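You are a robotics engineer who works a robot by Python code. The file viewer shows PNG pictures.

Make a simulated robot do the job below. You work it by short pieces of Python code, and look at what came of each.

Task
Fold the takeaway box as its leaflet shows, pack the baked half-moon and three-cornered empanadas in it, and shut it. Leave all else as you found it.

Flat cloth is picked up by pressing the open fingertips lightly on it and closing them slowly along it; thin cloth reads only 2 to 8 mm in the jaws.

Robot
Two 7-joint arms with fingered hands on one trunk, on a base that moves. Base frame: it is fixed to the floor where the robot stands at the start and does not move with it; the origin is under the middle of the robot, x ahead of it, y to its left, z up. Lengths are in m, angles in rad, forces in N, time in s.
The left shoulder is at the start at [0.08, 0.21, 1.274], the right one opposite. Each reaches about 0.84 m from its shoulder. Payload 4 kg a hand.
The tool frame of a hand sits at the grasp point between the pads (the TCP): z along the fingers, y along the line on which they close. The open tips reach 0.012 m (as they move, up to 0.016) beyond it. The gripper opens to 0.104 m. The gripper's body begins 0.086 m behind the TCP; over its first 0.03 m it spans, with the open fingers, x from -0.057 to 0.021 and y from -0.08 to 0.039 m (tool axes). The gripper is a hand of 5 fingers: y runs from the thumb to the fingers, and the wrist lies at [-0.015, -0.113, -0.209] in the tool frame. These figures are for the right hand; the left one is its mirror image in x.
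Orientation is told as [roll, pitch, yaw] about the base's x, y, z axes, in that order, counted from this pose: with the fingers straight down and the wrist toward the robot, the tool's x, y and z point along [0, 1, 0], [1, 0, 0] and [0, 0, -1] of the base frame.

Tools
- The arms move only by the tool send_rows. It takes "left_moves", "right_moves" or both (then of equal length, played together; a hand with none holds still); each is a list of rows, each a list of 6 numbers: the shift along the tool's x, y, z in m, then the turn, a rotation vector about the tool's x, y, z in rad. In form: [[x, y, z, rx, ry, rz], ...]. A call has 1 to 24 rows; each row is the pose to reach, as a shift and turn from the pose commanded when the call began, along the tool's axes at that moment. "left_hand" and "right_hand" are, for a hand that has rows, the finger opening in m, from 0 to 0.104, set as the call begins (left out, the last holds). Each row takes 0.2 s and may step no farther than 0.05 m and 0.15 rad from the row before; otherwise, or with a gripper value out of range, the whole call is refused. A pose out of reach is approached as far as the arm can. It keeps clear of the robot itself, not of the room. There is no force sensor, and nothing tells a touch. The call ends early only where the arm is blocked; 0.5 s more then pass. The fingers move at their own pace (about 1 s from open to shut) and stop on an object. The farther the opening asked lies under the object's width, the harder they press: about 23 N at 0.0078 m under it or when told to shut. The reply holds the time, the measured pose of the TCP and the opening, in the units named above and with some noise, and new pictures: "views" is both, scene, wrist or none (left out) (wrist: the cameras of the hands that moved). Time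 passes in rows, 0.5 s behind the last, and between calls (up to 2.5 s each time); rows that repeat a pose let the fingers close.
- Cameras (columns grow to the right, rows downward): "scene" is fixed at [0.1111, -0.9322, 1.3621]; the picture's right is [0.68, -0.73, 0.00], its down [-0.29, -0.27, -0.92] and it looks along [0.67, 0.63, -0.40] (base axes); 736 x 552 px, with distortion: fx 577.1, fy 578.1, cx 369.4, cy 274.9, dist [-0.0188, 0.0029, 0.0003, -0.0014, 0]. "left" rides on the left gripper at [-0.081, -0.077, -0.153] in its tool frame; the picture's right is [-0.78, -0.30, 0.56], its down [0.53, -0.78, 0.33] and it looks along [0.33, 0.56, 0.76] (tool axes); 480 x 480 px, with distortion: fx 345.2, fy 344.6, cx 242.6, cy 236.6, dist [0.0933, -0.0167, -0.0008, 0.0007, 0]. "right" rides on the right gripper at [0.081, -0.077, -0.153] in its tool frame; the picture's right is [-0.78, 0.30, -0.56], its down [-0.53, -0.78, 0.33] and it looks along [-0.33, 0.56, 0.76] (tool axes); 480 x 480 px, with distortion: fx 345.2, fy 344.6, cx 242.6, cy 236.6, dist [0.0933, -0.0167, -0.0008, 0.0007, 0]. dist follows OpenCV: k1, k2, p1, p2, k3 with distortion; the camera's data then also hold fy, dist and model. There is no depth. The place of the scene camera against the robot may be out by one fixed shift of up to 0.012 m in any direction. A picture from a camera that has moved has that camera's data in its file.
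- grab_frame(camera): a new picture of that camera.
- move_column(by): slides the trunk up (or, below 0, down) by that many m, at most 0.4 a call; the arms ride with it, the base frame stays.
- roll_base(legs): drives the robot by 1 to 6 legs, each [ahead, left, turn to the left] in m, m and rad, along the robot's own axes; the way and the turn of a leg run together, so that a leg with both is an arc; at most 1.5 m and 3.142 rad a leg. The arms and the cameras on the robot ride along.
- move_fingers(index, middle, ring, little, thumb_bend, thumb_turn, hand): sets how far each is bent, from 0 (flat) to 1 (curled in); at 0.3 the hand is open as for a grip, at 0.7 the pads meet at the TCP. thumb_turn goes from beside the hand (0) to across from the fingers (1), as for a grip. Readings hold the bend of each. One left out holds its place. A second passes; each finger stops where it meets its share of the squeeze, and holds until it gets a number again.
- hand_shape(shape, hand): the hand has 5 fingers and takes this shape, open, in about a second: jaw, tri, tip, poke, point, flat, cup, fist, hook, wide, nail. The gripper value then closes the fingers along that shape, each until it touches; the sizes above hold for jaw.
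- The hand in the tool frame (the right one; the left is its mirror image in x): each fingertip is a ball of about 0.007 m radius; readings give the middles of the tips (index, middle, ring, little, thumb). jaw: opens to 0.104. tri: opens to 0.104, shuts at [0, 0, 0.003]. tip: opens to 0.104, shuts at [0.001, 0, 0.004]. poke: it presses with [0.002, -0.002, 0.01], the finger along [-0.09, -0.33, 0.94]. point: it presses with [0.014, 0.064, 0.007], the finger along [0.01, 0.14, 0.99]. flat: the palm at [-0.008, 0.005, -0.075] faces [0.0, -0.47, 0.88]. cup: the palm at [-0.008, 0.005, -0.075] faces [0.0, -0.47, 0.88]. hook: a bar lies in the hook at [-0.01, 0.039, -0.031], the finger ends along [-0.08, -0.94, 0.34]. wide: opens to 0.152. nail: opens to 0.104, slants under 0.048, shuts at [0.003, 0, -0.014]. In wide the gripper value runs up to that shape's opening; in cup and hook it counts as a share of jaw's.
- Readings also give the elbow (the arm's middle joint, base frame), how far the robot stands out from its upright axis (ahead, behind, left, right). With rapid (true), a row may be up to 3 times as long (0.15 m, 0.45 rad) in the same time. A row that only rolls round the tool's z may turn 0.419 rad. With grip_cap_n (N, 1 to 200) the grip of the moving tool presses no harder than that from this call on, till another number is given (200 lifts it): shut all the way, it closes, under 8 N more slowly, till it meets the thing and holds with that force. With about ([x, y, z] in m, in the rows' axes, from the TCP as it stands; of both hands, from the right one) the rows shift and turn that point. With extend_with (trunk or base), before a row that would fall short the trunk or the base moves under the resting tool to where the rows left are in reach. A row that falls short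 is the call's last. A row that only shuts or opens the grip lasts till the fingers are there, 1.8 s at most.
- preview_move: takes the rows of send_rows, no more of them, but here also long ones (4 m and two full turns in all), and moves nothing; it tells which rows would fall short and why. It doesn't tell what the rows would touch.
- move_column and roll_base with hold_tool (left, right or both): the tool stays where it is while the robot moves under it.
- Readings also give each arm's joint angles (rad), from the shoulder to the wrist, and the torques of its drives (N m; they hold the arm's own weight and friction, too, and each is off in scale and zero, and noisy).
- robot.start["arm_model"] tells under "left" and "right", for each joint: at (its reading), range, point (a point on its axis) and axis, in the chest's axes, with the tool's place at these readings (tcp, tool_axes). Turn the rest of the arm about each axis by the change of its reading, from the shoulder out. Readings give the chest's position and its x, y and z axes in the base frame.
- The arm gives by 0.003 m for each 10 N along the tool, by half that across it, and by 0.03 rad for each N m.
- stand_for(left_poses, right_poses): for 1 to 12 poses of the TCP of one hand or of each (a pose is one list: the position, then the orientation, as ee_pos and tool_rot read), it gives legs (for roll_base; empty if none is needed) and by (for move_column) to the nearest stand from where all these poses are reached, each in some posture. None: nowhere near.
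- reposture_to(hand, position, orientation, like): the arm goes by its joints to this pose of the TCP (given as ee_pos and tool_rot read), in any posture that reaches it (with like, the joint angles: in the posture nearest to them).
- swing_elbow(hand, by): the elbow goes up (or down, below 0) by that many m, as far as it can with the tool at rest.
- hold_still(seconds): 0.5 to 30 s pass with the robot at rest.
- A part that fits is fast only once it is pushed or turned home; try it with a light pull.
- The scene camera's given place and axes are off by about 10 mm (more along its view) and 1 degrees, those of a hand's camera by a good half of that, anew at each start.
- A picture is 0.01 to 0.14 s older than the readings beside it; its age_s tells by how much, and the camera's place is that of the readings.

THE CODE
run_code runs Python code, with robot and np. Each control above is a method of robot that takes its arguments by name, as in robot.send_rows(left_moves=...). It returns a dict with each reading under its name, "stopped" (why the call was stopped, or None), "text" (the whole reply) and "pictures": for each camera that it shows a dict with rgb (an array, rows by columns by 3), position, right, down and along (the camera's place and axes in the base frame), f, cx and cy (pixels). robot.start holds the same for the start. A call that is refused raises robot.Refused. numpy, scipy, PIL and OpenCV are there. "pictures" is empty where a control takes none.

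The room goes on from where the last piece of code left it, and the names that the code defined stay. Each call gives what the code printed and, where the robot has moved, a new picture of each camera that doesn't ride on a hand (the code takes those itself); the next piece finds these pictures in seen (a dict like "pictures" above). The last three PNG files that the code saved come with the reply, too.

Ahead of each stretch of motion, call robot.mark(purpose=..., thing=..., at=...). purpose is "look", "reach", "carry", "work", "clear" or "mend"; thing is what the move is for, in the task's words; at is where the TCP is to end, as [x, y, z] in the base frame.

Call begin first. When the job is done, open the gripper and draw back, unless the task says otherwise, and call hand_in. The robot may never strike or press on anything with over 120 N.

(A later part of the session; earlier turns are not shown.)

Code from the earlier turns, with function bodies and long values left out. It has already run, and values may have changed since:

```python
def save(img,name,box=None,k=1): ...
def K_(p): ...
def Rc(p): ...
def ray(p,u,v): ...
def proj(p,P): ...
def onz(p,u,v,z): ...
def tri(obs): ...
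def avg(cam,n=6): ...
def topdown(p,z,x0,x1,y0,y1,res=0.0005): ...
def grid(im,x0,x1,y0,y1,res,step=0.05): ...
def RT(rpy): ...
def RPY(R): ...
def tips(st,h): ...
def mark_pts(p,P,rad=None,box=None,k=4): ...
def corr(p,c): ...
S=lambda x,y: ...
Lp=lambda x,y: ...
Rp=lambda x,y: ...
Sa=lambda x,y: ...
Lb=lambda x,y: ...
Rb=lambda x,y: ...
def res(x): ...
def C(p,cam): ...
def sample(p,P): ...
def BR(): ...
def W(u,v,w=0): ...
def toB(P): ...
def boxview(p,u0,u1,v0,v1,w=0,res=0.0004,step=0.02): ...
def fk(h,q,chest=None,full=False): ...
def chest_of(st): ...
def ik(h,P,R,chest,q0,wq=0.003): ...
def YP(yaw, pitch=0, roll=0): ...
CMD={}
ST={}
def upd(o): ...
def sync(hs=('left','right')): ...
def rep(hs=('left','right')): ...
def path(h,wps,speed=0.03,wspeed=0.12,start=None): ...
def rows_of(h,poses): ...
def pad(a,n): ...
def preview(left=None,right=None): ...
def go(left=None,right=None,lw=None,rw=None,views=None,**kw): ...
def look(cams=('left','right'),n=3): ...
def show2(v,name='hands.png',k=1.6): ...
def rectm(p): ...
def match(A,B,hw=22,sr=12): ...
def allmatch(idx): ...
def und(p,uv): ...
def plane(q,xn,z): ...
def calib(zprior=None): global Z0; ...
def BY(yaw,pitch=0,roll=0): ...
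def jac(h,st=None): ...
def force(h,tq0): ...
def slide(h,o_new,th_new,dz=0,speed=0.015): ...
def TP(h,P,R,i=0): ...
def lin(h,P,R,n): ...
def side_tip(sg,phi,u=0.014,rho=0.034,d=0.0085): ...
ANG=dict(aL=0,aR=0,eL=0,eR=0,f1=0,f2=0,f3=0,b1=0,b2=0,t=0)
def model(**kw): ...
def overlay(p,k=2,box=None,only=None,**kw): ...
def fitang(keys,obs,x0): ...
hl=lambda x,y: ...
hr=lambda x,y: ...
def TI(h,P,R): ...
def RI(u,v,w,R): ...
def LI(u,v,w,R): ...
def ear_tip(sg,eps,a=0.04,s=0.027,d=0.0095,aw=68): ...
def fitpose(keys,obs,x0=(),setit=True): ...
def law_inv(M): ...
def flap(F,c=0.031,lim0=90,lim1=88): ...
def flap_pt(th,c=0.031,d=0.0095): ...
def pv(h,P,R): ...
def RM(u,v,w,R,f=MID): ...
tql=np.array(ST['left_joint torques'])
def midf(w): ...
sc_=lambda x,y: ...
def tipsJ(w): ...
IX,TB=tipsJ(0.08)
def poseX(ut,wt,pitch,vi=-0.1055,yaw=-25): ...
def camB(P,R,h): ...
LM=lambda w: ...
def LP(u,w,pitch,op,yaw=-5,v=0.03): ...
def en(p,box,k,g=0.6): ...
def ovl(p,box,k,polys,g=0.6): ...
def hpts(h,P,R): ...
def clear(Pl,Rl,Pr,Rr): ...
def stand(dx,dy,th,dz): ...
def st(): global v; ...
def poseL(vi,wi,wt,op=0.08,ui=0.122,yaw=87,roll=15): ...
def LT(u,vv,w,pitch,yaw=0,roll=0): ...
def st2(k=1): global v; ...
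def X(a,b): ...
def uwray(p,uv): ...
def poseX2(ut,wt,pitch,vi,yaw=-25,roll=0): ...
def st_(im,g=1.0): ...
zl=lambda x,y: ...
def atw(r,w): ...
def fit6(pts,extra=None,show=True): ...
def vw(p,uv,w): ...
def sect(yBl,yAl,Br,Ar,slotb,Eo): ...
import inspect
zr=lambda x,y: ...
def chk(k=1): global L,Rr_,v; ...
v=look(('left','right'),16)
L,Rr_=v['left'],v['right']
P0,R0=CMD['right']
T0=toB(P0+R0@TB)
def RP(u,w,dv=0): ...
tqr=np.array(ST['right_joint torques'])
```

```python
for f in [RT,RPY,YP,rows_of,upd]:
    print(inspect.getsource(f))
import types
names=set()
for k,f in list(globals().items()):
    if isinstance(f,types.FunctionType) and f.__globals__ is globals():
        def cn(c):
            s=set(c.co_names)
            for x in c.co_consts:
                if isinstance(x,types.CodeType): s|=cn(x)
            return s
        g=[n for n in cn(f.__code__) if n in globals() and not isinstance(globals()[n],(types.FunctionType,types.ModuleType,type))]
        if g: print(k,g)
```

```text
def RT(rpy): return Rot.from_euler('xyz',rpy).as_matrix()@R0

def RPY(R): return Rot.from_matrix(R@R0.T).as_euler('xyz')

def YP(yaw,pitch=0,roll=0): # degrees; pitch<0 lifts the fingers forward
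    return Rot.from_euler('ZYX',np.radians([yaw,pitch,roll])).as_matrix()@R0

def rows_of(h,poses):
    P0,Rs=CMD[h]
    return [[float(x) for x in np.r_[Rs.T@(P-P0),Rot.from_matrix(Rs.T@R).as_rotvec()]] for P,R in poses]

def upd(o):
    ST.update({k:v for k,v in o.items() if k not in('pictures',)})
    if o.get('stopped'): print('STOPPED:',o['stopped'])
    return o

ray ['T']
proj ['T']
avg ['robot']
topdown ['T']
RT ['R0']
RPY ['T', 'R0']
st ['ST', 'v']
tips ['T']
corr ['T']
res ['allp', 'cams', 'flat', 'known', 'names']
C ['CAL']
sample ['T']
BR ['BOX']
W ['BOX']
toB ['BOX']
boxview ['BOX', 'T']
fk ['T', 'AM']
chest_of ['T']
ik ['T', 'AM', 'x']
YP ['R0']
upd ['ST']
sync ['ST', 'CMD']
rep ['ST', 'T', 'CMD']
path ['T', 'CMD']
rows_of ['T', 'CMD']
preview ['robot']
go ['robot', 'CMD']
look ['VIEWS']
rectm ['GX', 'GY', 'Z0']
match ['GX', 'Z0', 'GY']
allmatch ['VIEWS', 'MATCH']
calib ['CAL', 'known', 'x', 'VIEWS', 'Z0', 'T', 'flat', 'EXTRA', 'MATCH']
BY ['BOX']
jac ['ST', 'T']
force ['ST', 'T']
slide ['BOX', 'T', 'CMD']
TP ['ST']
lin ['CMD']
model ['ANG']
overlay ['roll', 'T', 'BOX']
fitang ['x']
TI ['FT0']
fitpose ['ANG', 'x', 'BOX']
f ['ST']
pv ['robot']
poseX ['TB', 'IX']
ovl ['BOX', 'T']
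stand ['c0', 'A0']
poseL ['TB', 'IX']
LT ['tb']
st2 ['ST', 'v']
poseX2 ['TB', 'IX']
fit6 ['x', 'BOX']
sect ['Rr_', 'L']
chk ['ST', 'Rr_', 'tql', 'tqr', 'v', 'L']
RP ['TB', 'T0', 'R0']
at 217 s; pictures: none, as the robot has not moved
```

```python
RPR=R0.copy()
R0=np.array([[0,1,0],[1,0,0],[0,0,-1.]])
def RP(u,w,dv=0): return (W(u,T0[1]+dv,w)-RPR@TB,RPR)
rep()
chk()
def meas(footy,By,Ay,sloty=None,x=760):
    if sloty: print('slot back',vw(Rr_,zr(x,sloty),0.002).round(4))
    print('foot',[vw(Rr_,zr(x,footy),w).round(4) for w in (0.003,0.007)]);print('B',[vw(Rr_,zr(x,By),w).round(4) for w in (0.05,0.055)]);print('A',vw(Rr_,zr(x,Ay),0.05).round(4))
meas(320,505,618,307)
save(st_(en(Rr_,(110,345,200,380),14,0.8)),'c.png')
```

```text
left pos [ 0.6585 -0.1059  0.8755] box [-0.0014  0.0735  0.0236] err mm [-0.  -1.4  1.2] rot err [-0.     0.     0.003] w 0.0125 
   bend [0.58, 0.56, 0.34, 0.31, 0.77, 1.0] q [-0.052, 1.121, -1.66, 1.353, 0.682, -1.388, 1.593] tq [-0.76, 12.96, 5.3, 2.15, -0.74, 0.39, 0.01]
right pos [ 0.7614 -0.2471  0.8925] box [ 0.0578 -0.0909  0.0406] err mm [0.1 2.8 6.3] rot err [0.006 0.012 0.001] w 0.0804 
   bend [0.4, 0.39, 0.39, 0.4, 0.39, 0.98] q [1.023, 0.841, -1.358, 1.531, 0.705, -1.412, 0.852] tq [-1.55, 6.84, 1.03, 1.55, 0.06, -0.27, -0.31]
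L [[0.0189, 0.067, 0.0149], [0.0189, 0.0855, 0.012], [0.0495, 0.1038, 0.0115], [0.0549, 0.1189, 0.0313], [-0.0081, 0.0704, 0.0208]] 0.0125 [0.58, 0.56, 0.34, 0.31, 0.77, 1.0]
R [[0.0993, -0.1016, 0.0213], [0.092, -0.1171, 0.0189], [0.0881, -0.1329, 0.0198], [0.0826, -0.15, 0.0314], [0.0125, -0.0703, 0.0573]]
F [-0.1  1.7 12.3] [-0.9  0.3  1. ]
slot back [ 0.0141 -0.0533  0.002 ]
foot [array([ 0.0129, -0.0534,  0.003 ]), array([ 0.0138, -0.053 ,  0.007 ])]
B [array([ 0.0076, -0.0506,  0.05  ]), array([ 0.0092, -0.0501,  0.055 ])]
A [-0.002  -0.0517  0.05  ]
at 217 s; pictures: hands.png, d.png, c.png
```

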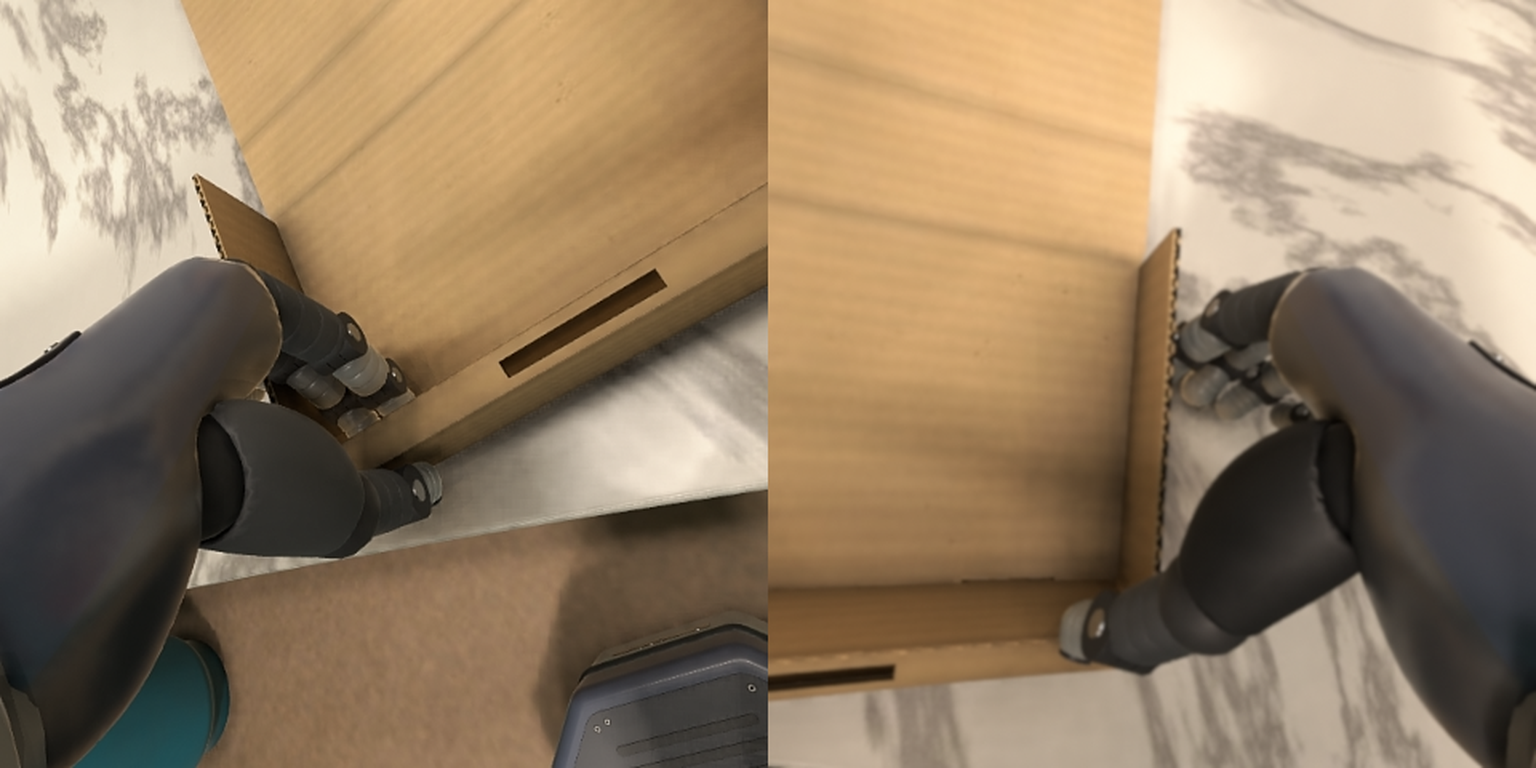

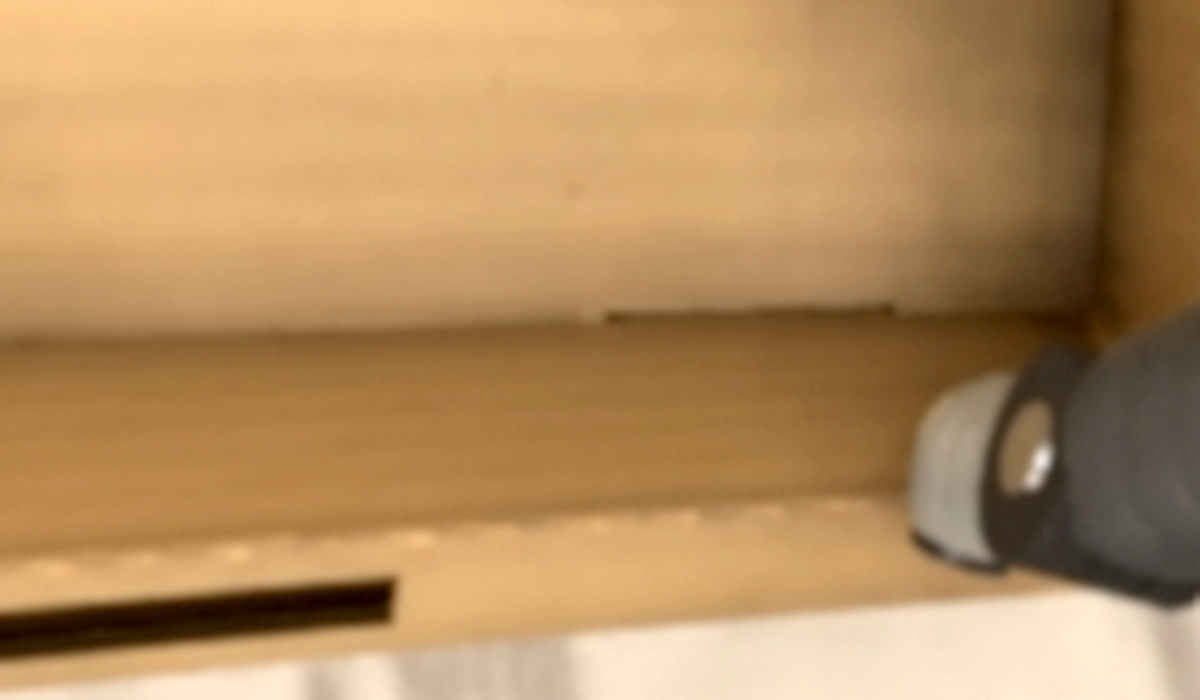

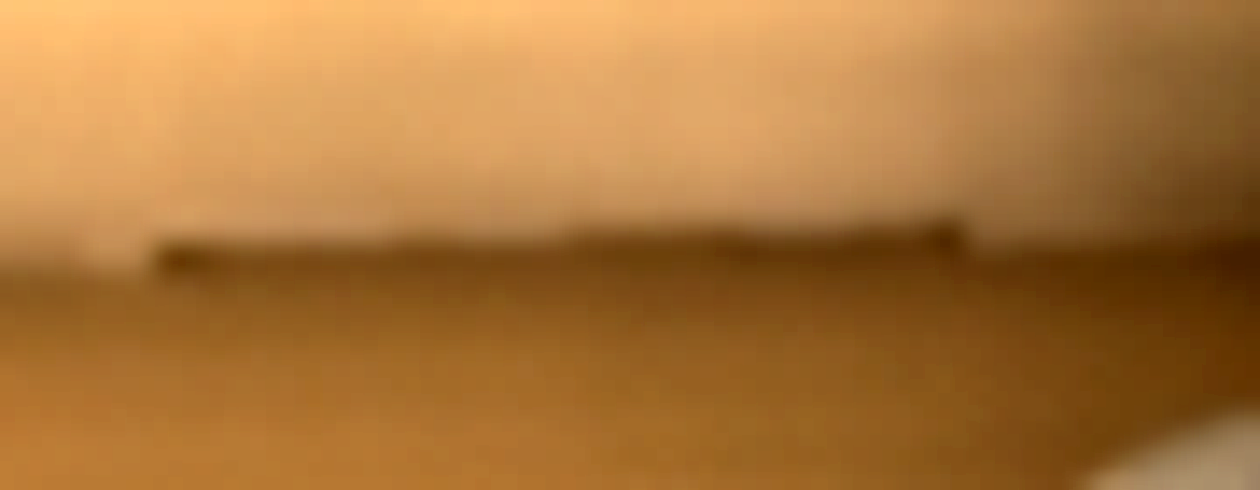

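```python
robot.mark(purpose='work',thing='inner wall of the takeaway box',at=[float(x) for x in CMD['left'][0]])
o=upd(robot.move_fingers(index=0.649,middle=0.653,hand='left'))
chk()
save(st_(en(Rr_,(110,345,200,380),14,0.8)),'c.png')
```

```text
L [[0.0153, 0.0686, 0.0165], [0.0144, 0.085, 0.0151], [0.0488, 0.1032, 0.0116], [0.0551, 0.1191, 0.0313], [-0.0082, 0.0707, 0.0218]] 0.0096 [0.62, 0.61, 0.35, 0.31, 0.76, 1.0]
R [[0.0993, -0.1031, 0.0223], [0.0905, -0.1174, 0.0209], [0.0866, -0.1332, 0.0217], [0.0812, -0.1505, 0.0332], [0.0126, -0.0718, 0.0577]]
F [-3.3  2.5 15.6] [0.2 0.7 0.7]
at 218 s; pictures: scene, hands.png, d.png, c.png
```

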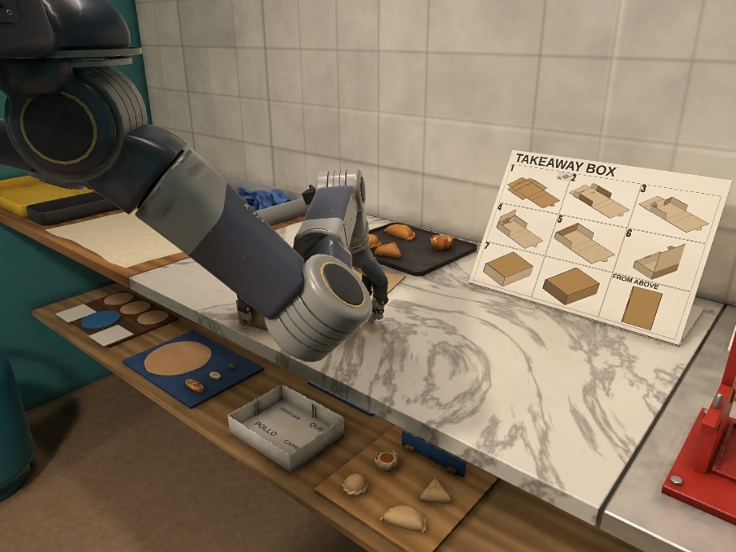

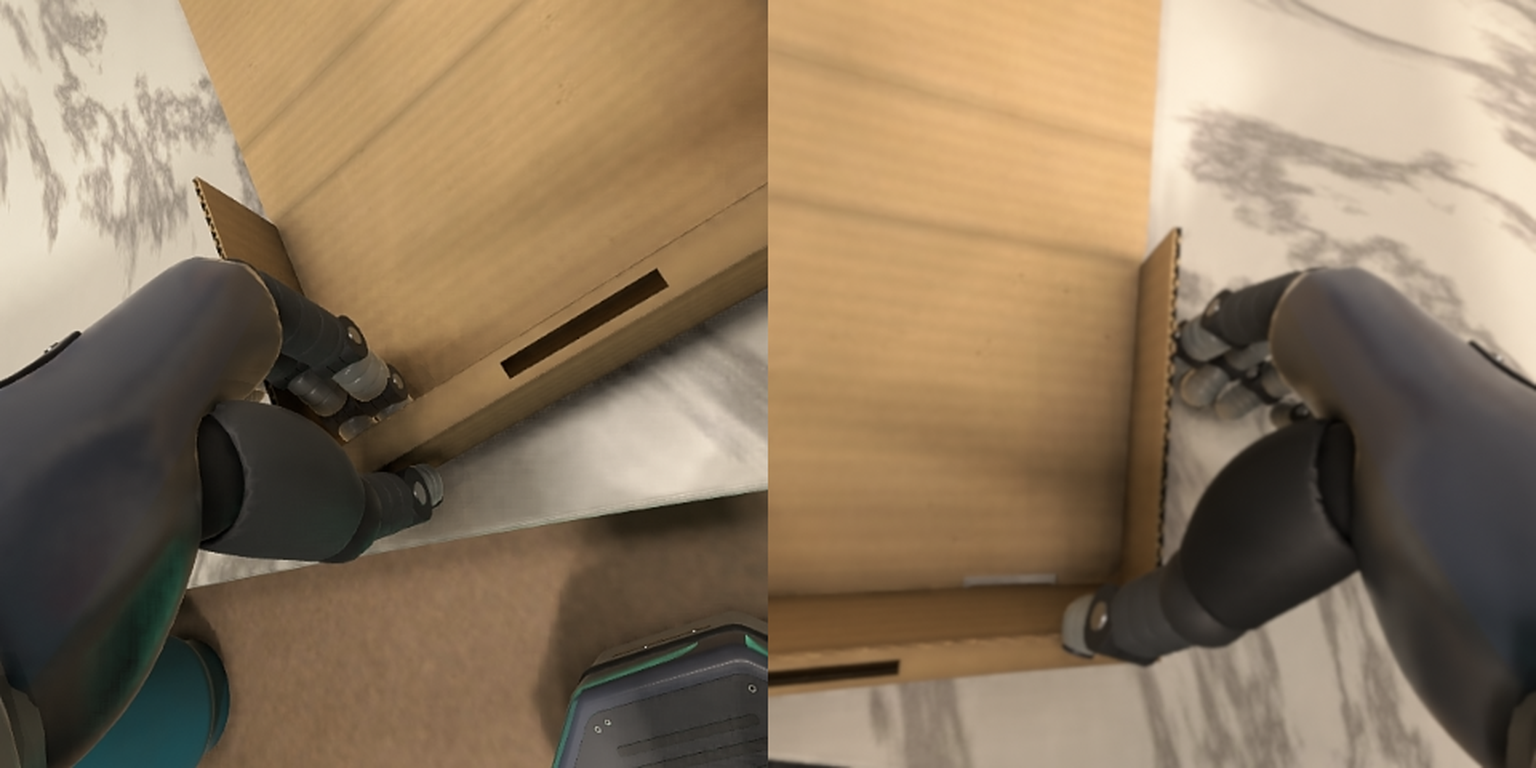

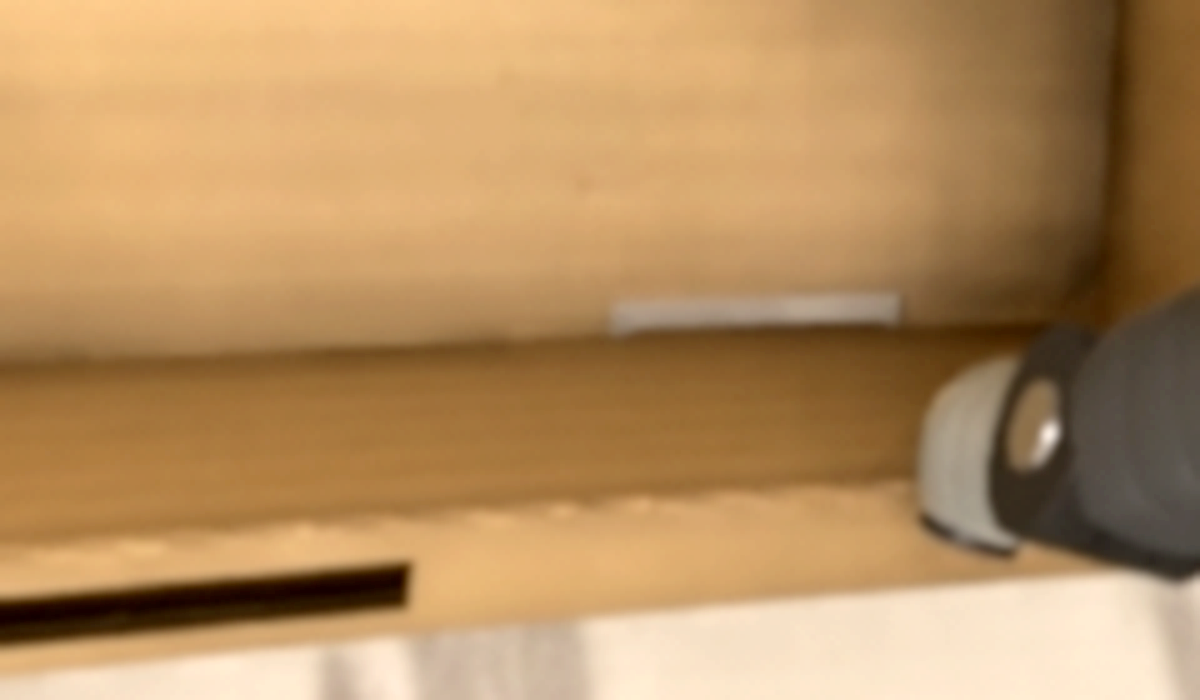

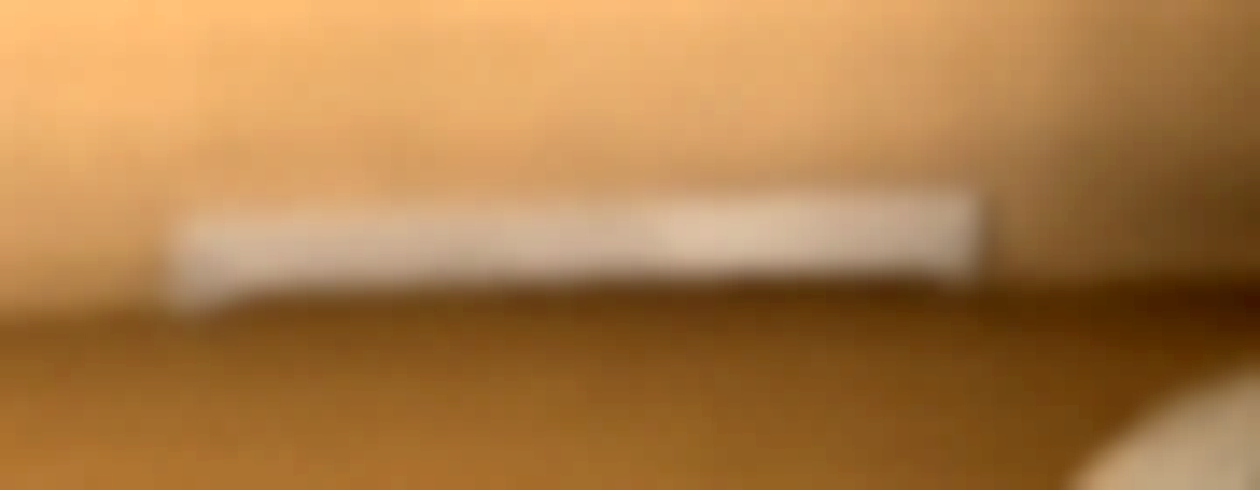

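```python
robot.mark(purpose='work',thing='top strip of the takeaway box',at=[float(x) for x in RP(0.018,0.039)[0]])
o=go(right=path('right',[RP(0.018,0.039,-0.003)+(0.003,)]))
chk();rep(['right'])
save(st_(en(Rr_,(110,345,200,380),14,0.8)),'c.png')
```

```text
L [[0.0147, 0.0687, 0.0166], [0.0138, 0.0852, 0.0152], [0.0482, 0.1034, 0.0115], [0.0545, 0.1193, 0.0312], [-0.0088, 0.0708, 0.0219]] 0.0096 [0.62, 0.61, 0.35, 0.31, 0.76, 1.0]
R [[0.1005, -0.102, 0.0183], [0.0941, -0.1175, 0.0156], [0.0902, -0.1333, 0.0163], [0.085, -0.1507, 0.0278], [0.0128, -0.0718, 0.0566]]
F [-7.6  1.4 30.7] [ 0.6 -0.3  0. ]
right pos [ 0.764  -0.2472  0.8903] box [ 0.0603 -0.0917  0.0384] err mm [ 0.5  3.1 13.1] rot err [0.013 0.037 0.005] w 0.0814 
   bend [0.4, 0.39, 0.39, 0.4, 0.38, 0.98] q [0.997, 0.85, -1.34, 1.485, 0.735, -1.412, 0.831] tq [-1.48, 3.7, -1.99, -2.53, -1.46, 0.24, -0.46]
at 220 s; pictures: scene, hands.png, d.png, c.png
```

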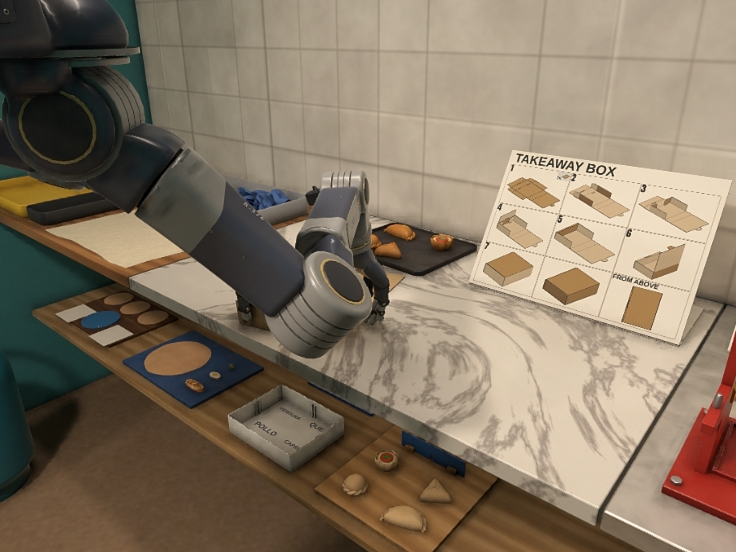

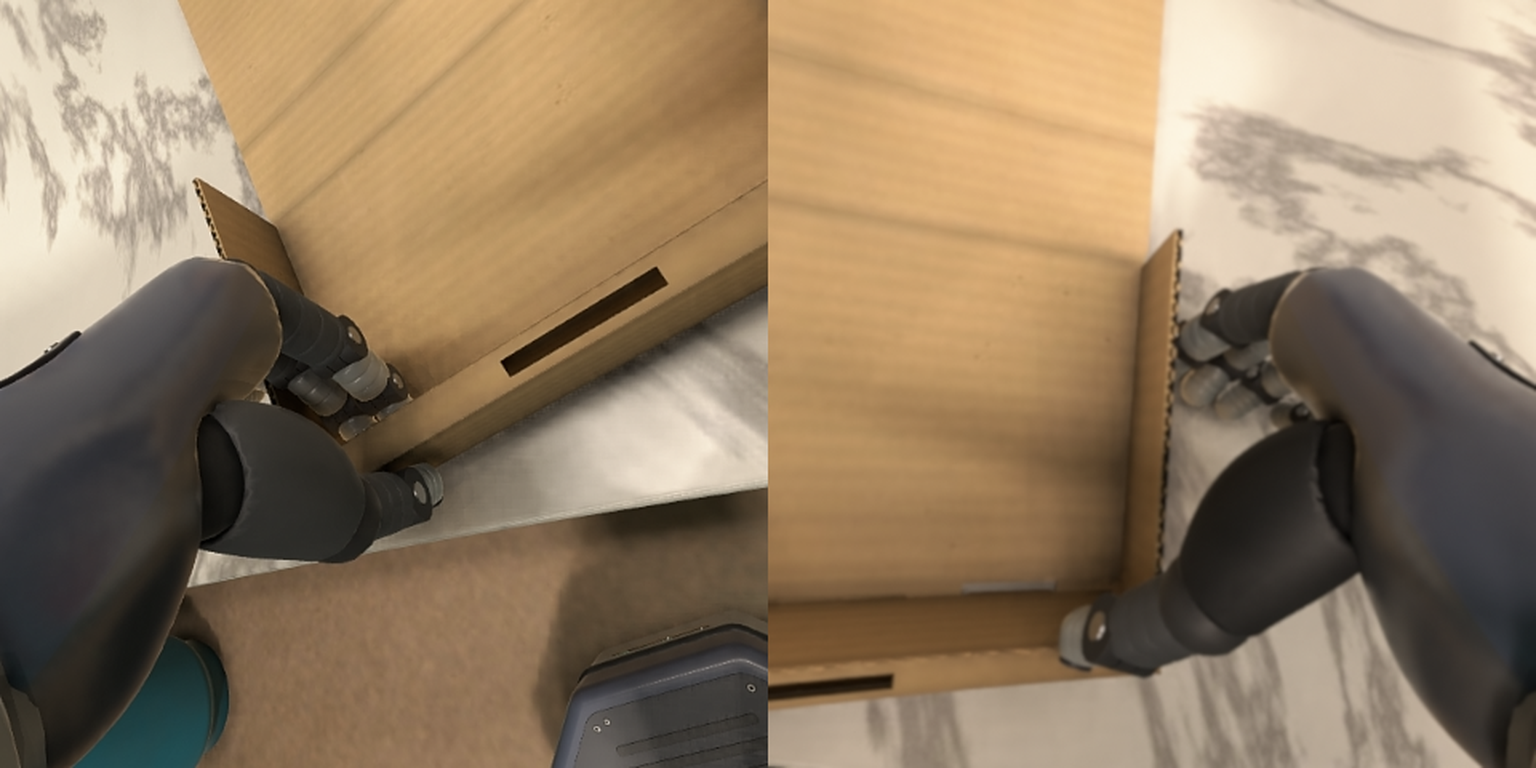

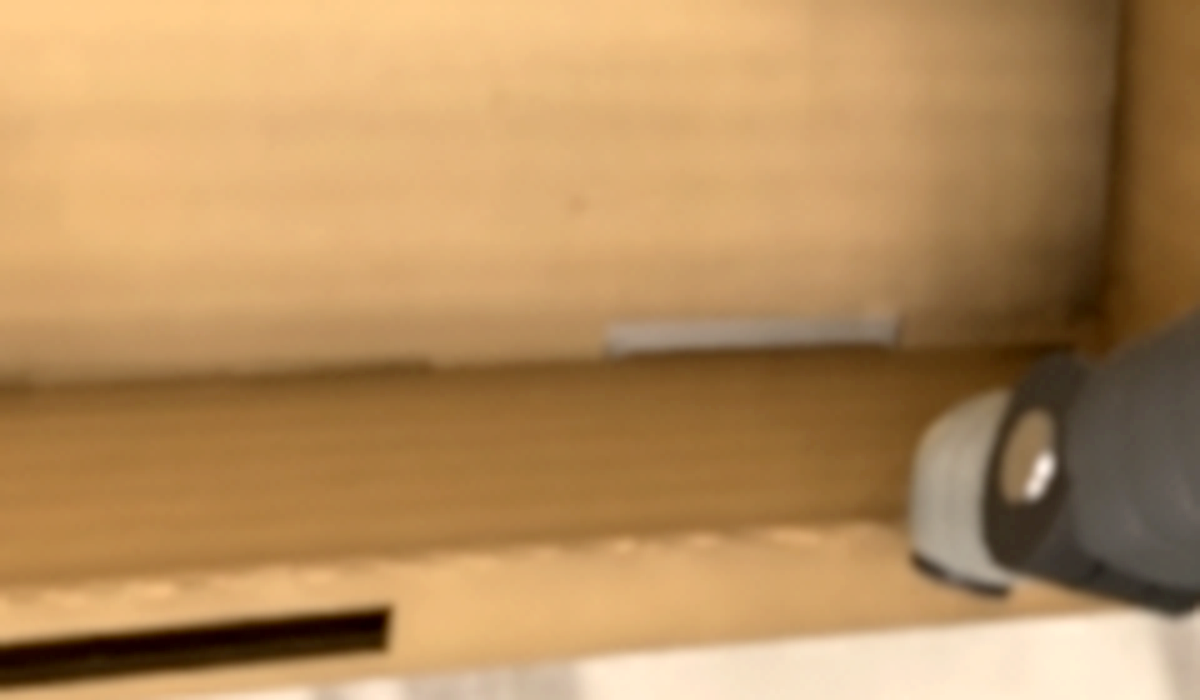

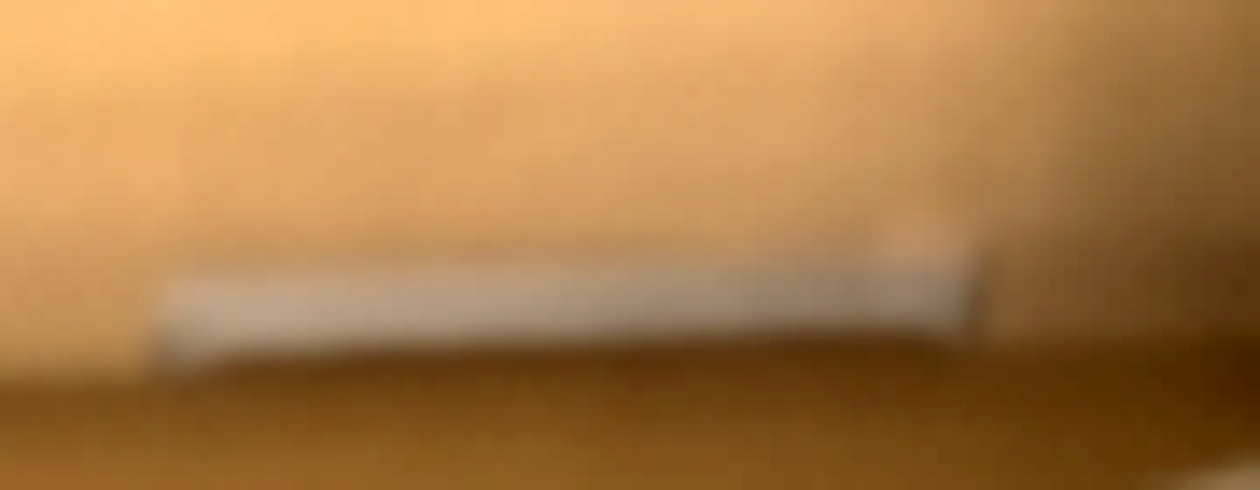

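```python
v=look(('left','right'),16);L,Rr_=v['left'],v['right']
save(st_(en(L,(280,130,480,300),6,0.7)),'c.png')
save(st_(en(Rr_,(0,340,200,460),7,0.7)),'d.png')
```

```text
at 220 s; pictures: c.png, d.png
```

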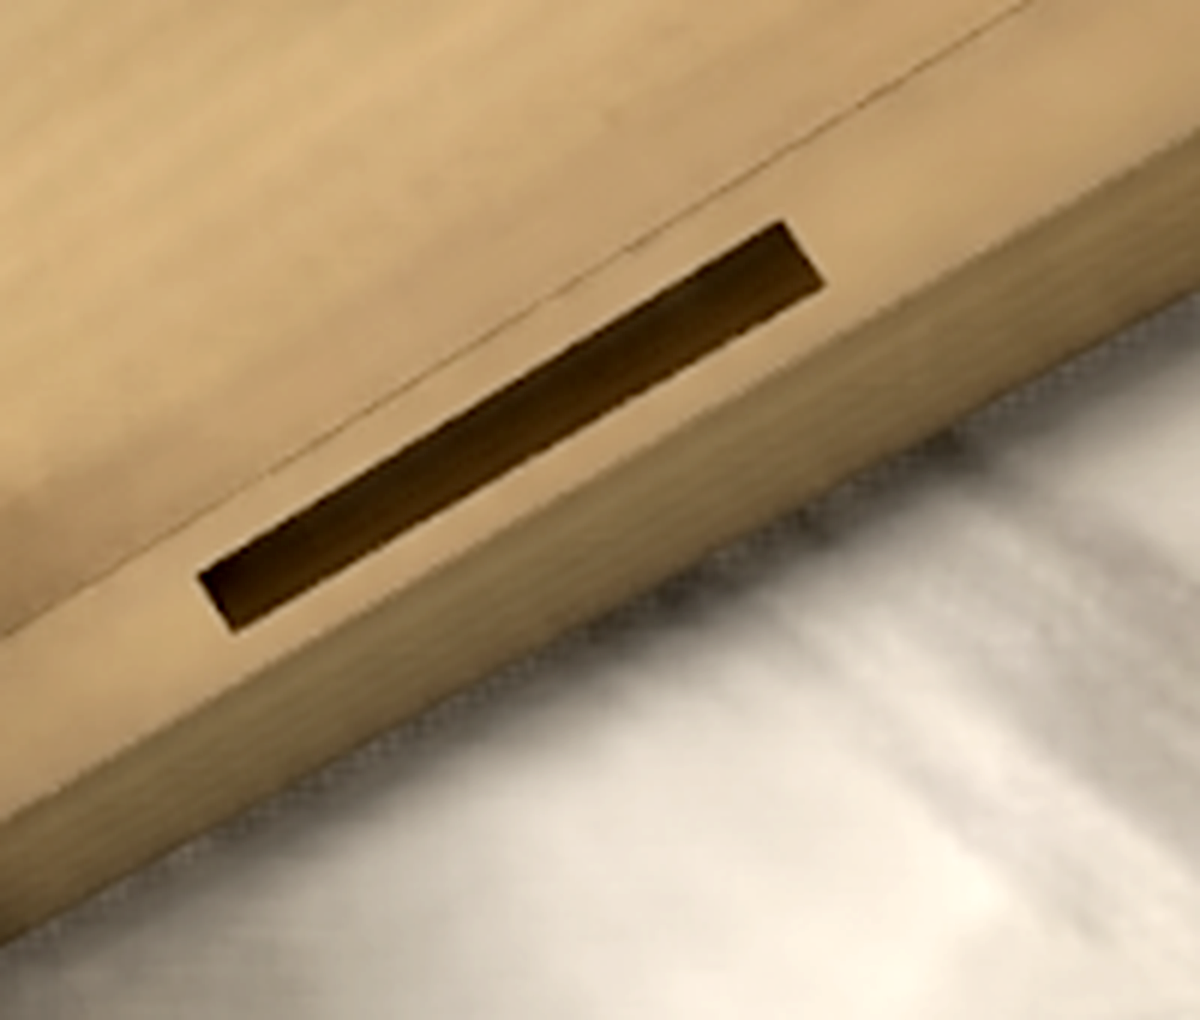

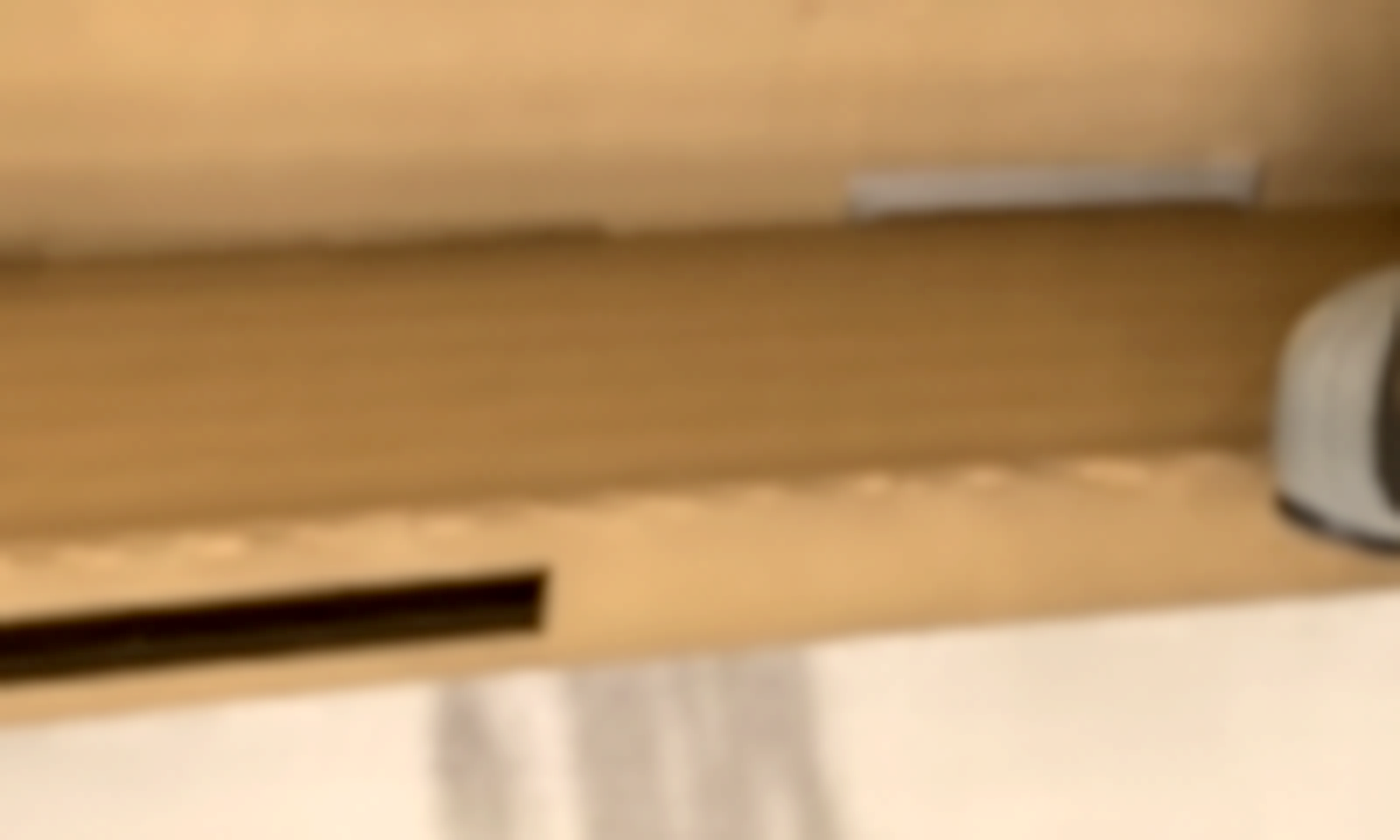

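```python
zl=lambda x,y:(280+x/6-.5,130+y/6-.5);z7=lambda x,y:(x/7-.5,340+y/7-.5)
for nm,a,b in(('slot back corner',(783,220),(550,568)),('slot front corner',(826,285),(543,631)),('B',(750,173),(553,500)),('A',(845,325),(540,668))):
    print(nm,X(uwray(L,zl(*a)),uwray(Rr_,z7(*b))).round(4))
print('front foot',atw(uwray(L,zl(900,470)),0.0).round(4))
for nm,b in (('slot back',(1050,168)),('tab',(1050,207)),('wall edge',(800,228))): print(nm,atw(uwray(Rr_,z7(*b)),0.0).round(4),atw(uwray(Rr_,z7(*b)),0.004).round(4))
```

```text
slot back corner [0.0034 0.0505]
slot front corner [-0.001   0.0482]
B [0.0073 0.0506]
A [-0.0036  0.0471]
front foot [-0.0024  0.    ]
slot back [0.013 0.   ] [0.0141 0.004 ]
tab [0.0099 0.    ] [0.0109 0.004 ]
wall edge [0.0087 0.    ] [0.0098 0.004 ]
at 220 s; pictures: none, as the robot has not moved
```

```python
robot.mark(purpose='work',thing='inner wall of the takeaway box',at=[float(x) for x in CMD['left'][0]])
o=upd(robot.move_fingers(index=0.640,middle=0.644,hand='left'))
chk()
save(st_(en(Rr_,(110,345,200,380),14,0.8)),'c.png')
```

```text
L [[0.0115, 0.069, 0.0166], [0.0107, 0.0857, 0.018], [0.0461, 0.104, 0.0102], [0.0547, 0.1195, 0.0309], [-0.0099, 0.0702, 0.0212]] 0.0075 [0.65, 0.65, 0.36, 0.31, 0.74, 1.0]
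R [[0.1018, -0.102, 0.0177], [0.0938, -0.1168, 0.0159], [0.09, -0.1325, 0.0166], [0.085, -0.1499, 0.0281], [0.0145, -0.0717, 0.0558]]
F [-9.6  1.7 32.6] [ 2.1 -0.3 -1.8]
at 221 s; pictures: scene, hands.png, d.png, c.png
```

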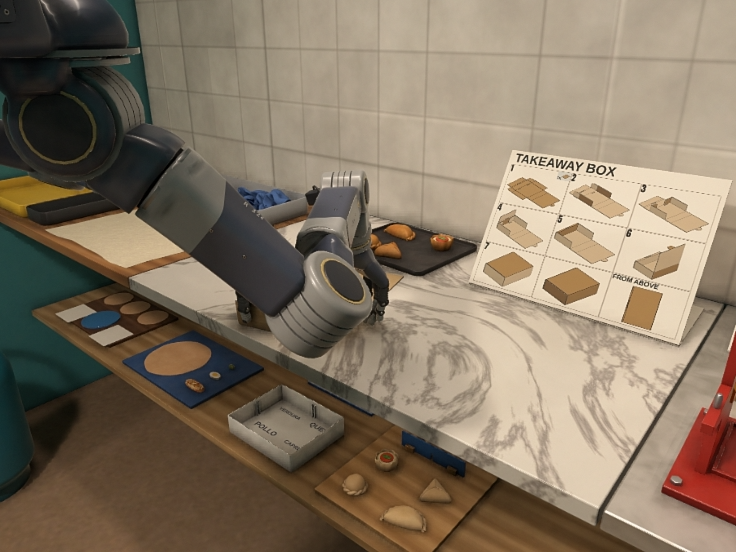

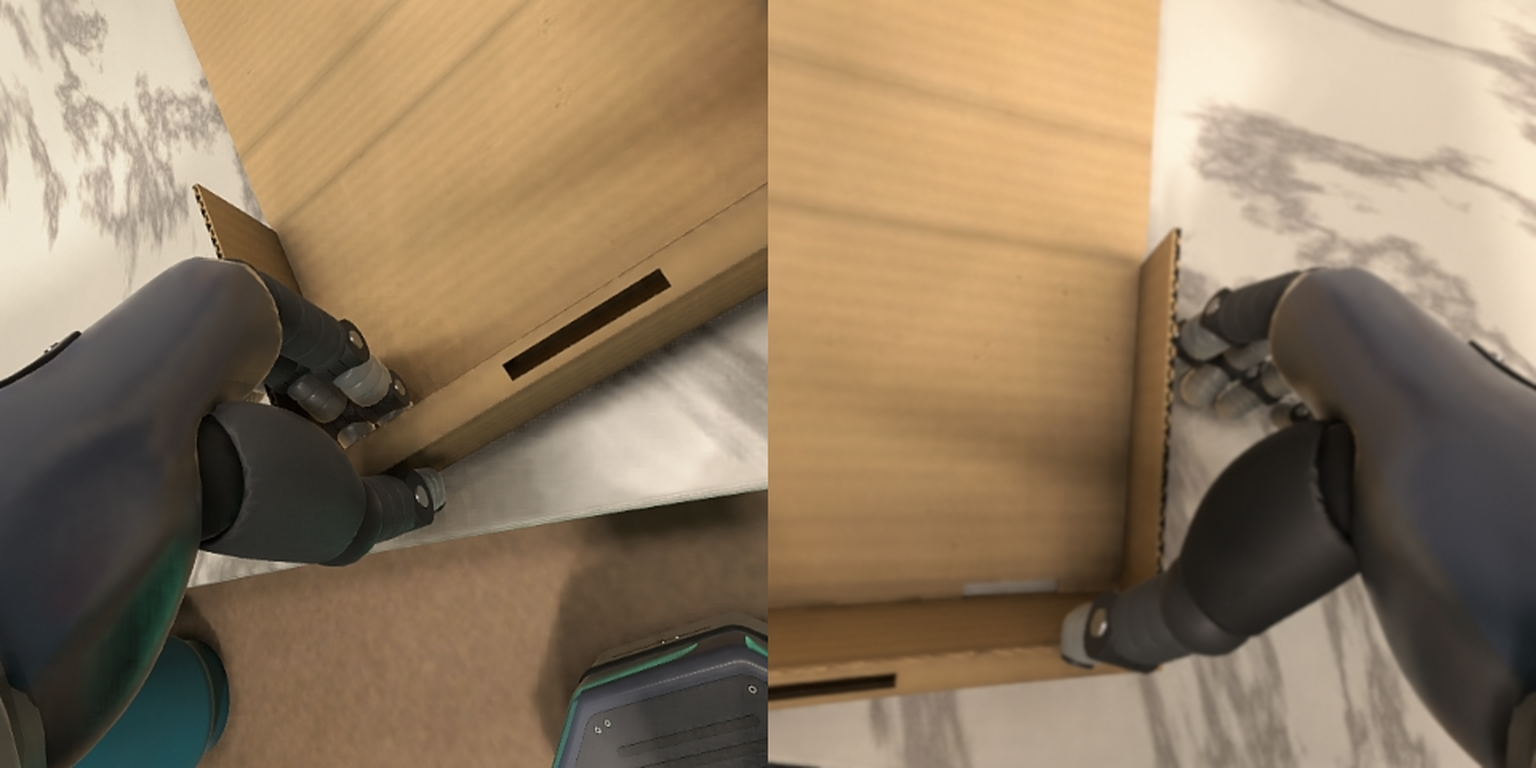

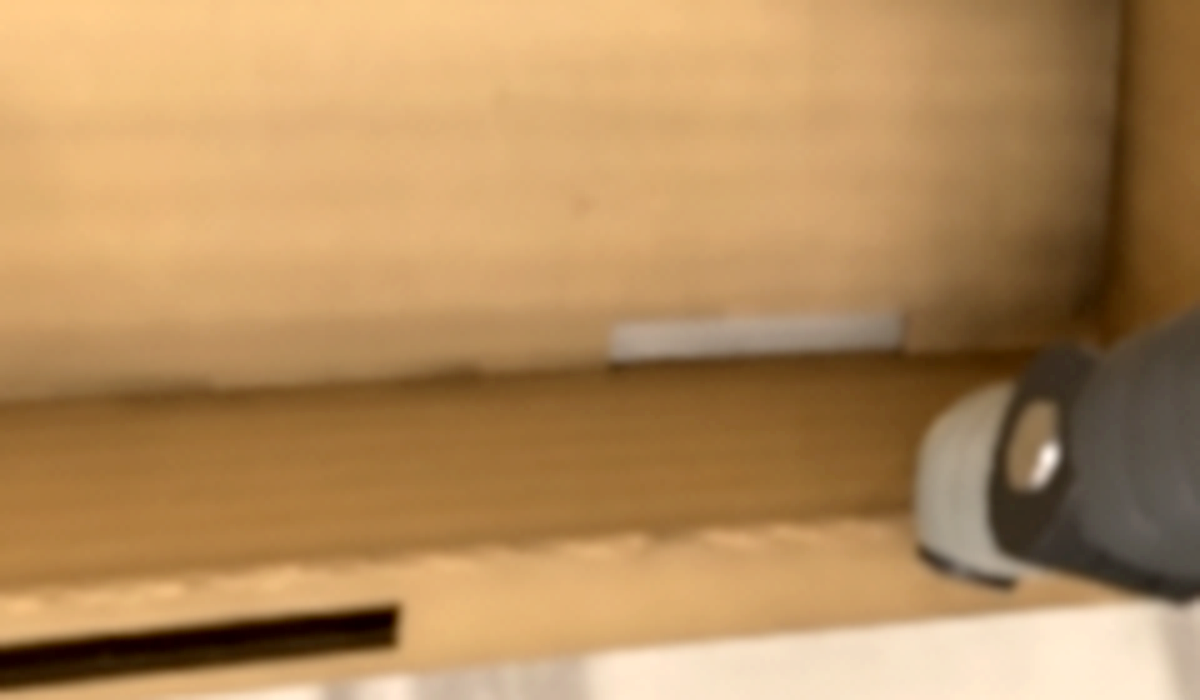

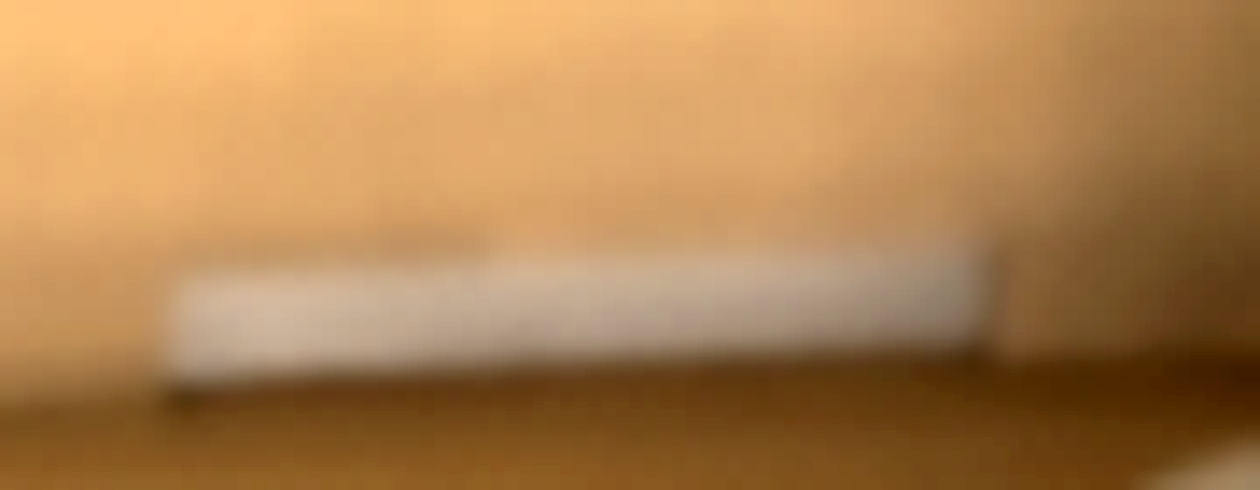

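```python
o=upd(robot.move_fingers(index=0.63,middle=0.63,hand='left'))
chk()
save(st_(en(Rr_,(110,345,200,380),14,0.8)),'c.png')
```

```text
L [[0.0156, 0.0689, 0.0159], [0.0139, 0.0873, 0.0164], [0.0485, 0.1052, 0.0109], [0.0553, 0.1208, 0.031], [-0.0086, 0.0715, 0.0215]] 0.0096 [0.63, 0.62, 0.35, 0.31, 0.75, 1.0]
R [[0.1012, -0.1031, 0.0175], [0.0931, -0.1178, 0.0157], [0.0892, -0.1336, 0.0164], [0.084, -0.1509, 0.0279], [0.0134, -0.0727, 0.0568]]
F [-9.1  1.9 31.4] [0.4 0.5 0.7]
at 222 s; pictures: scene, hands.png, d.png, c.png
```

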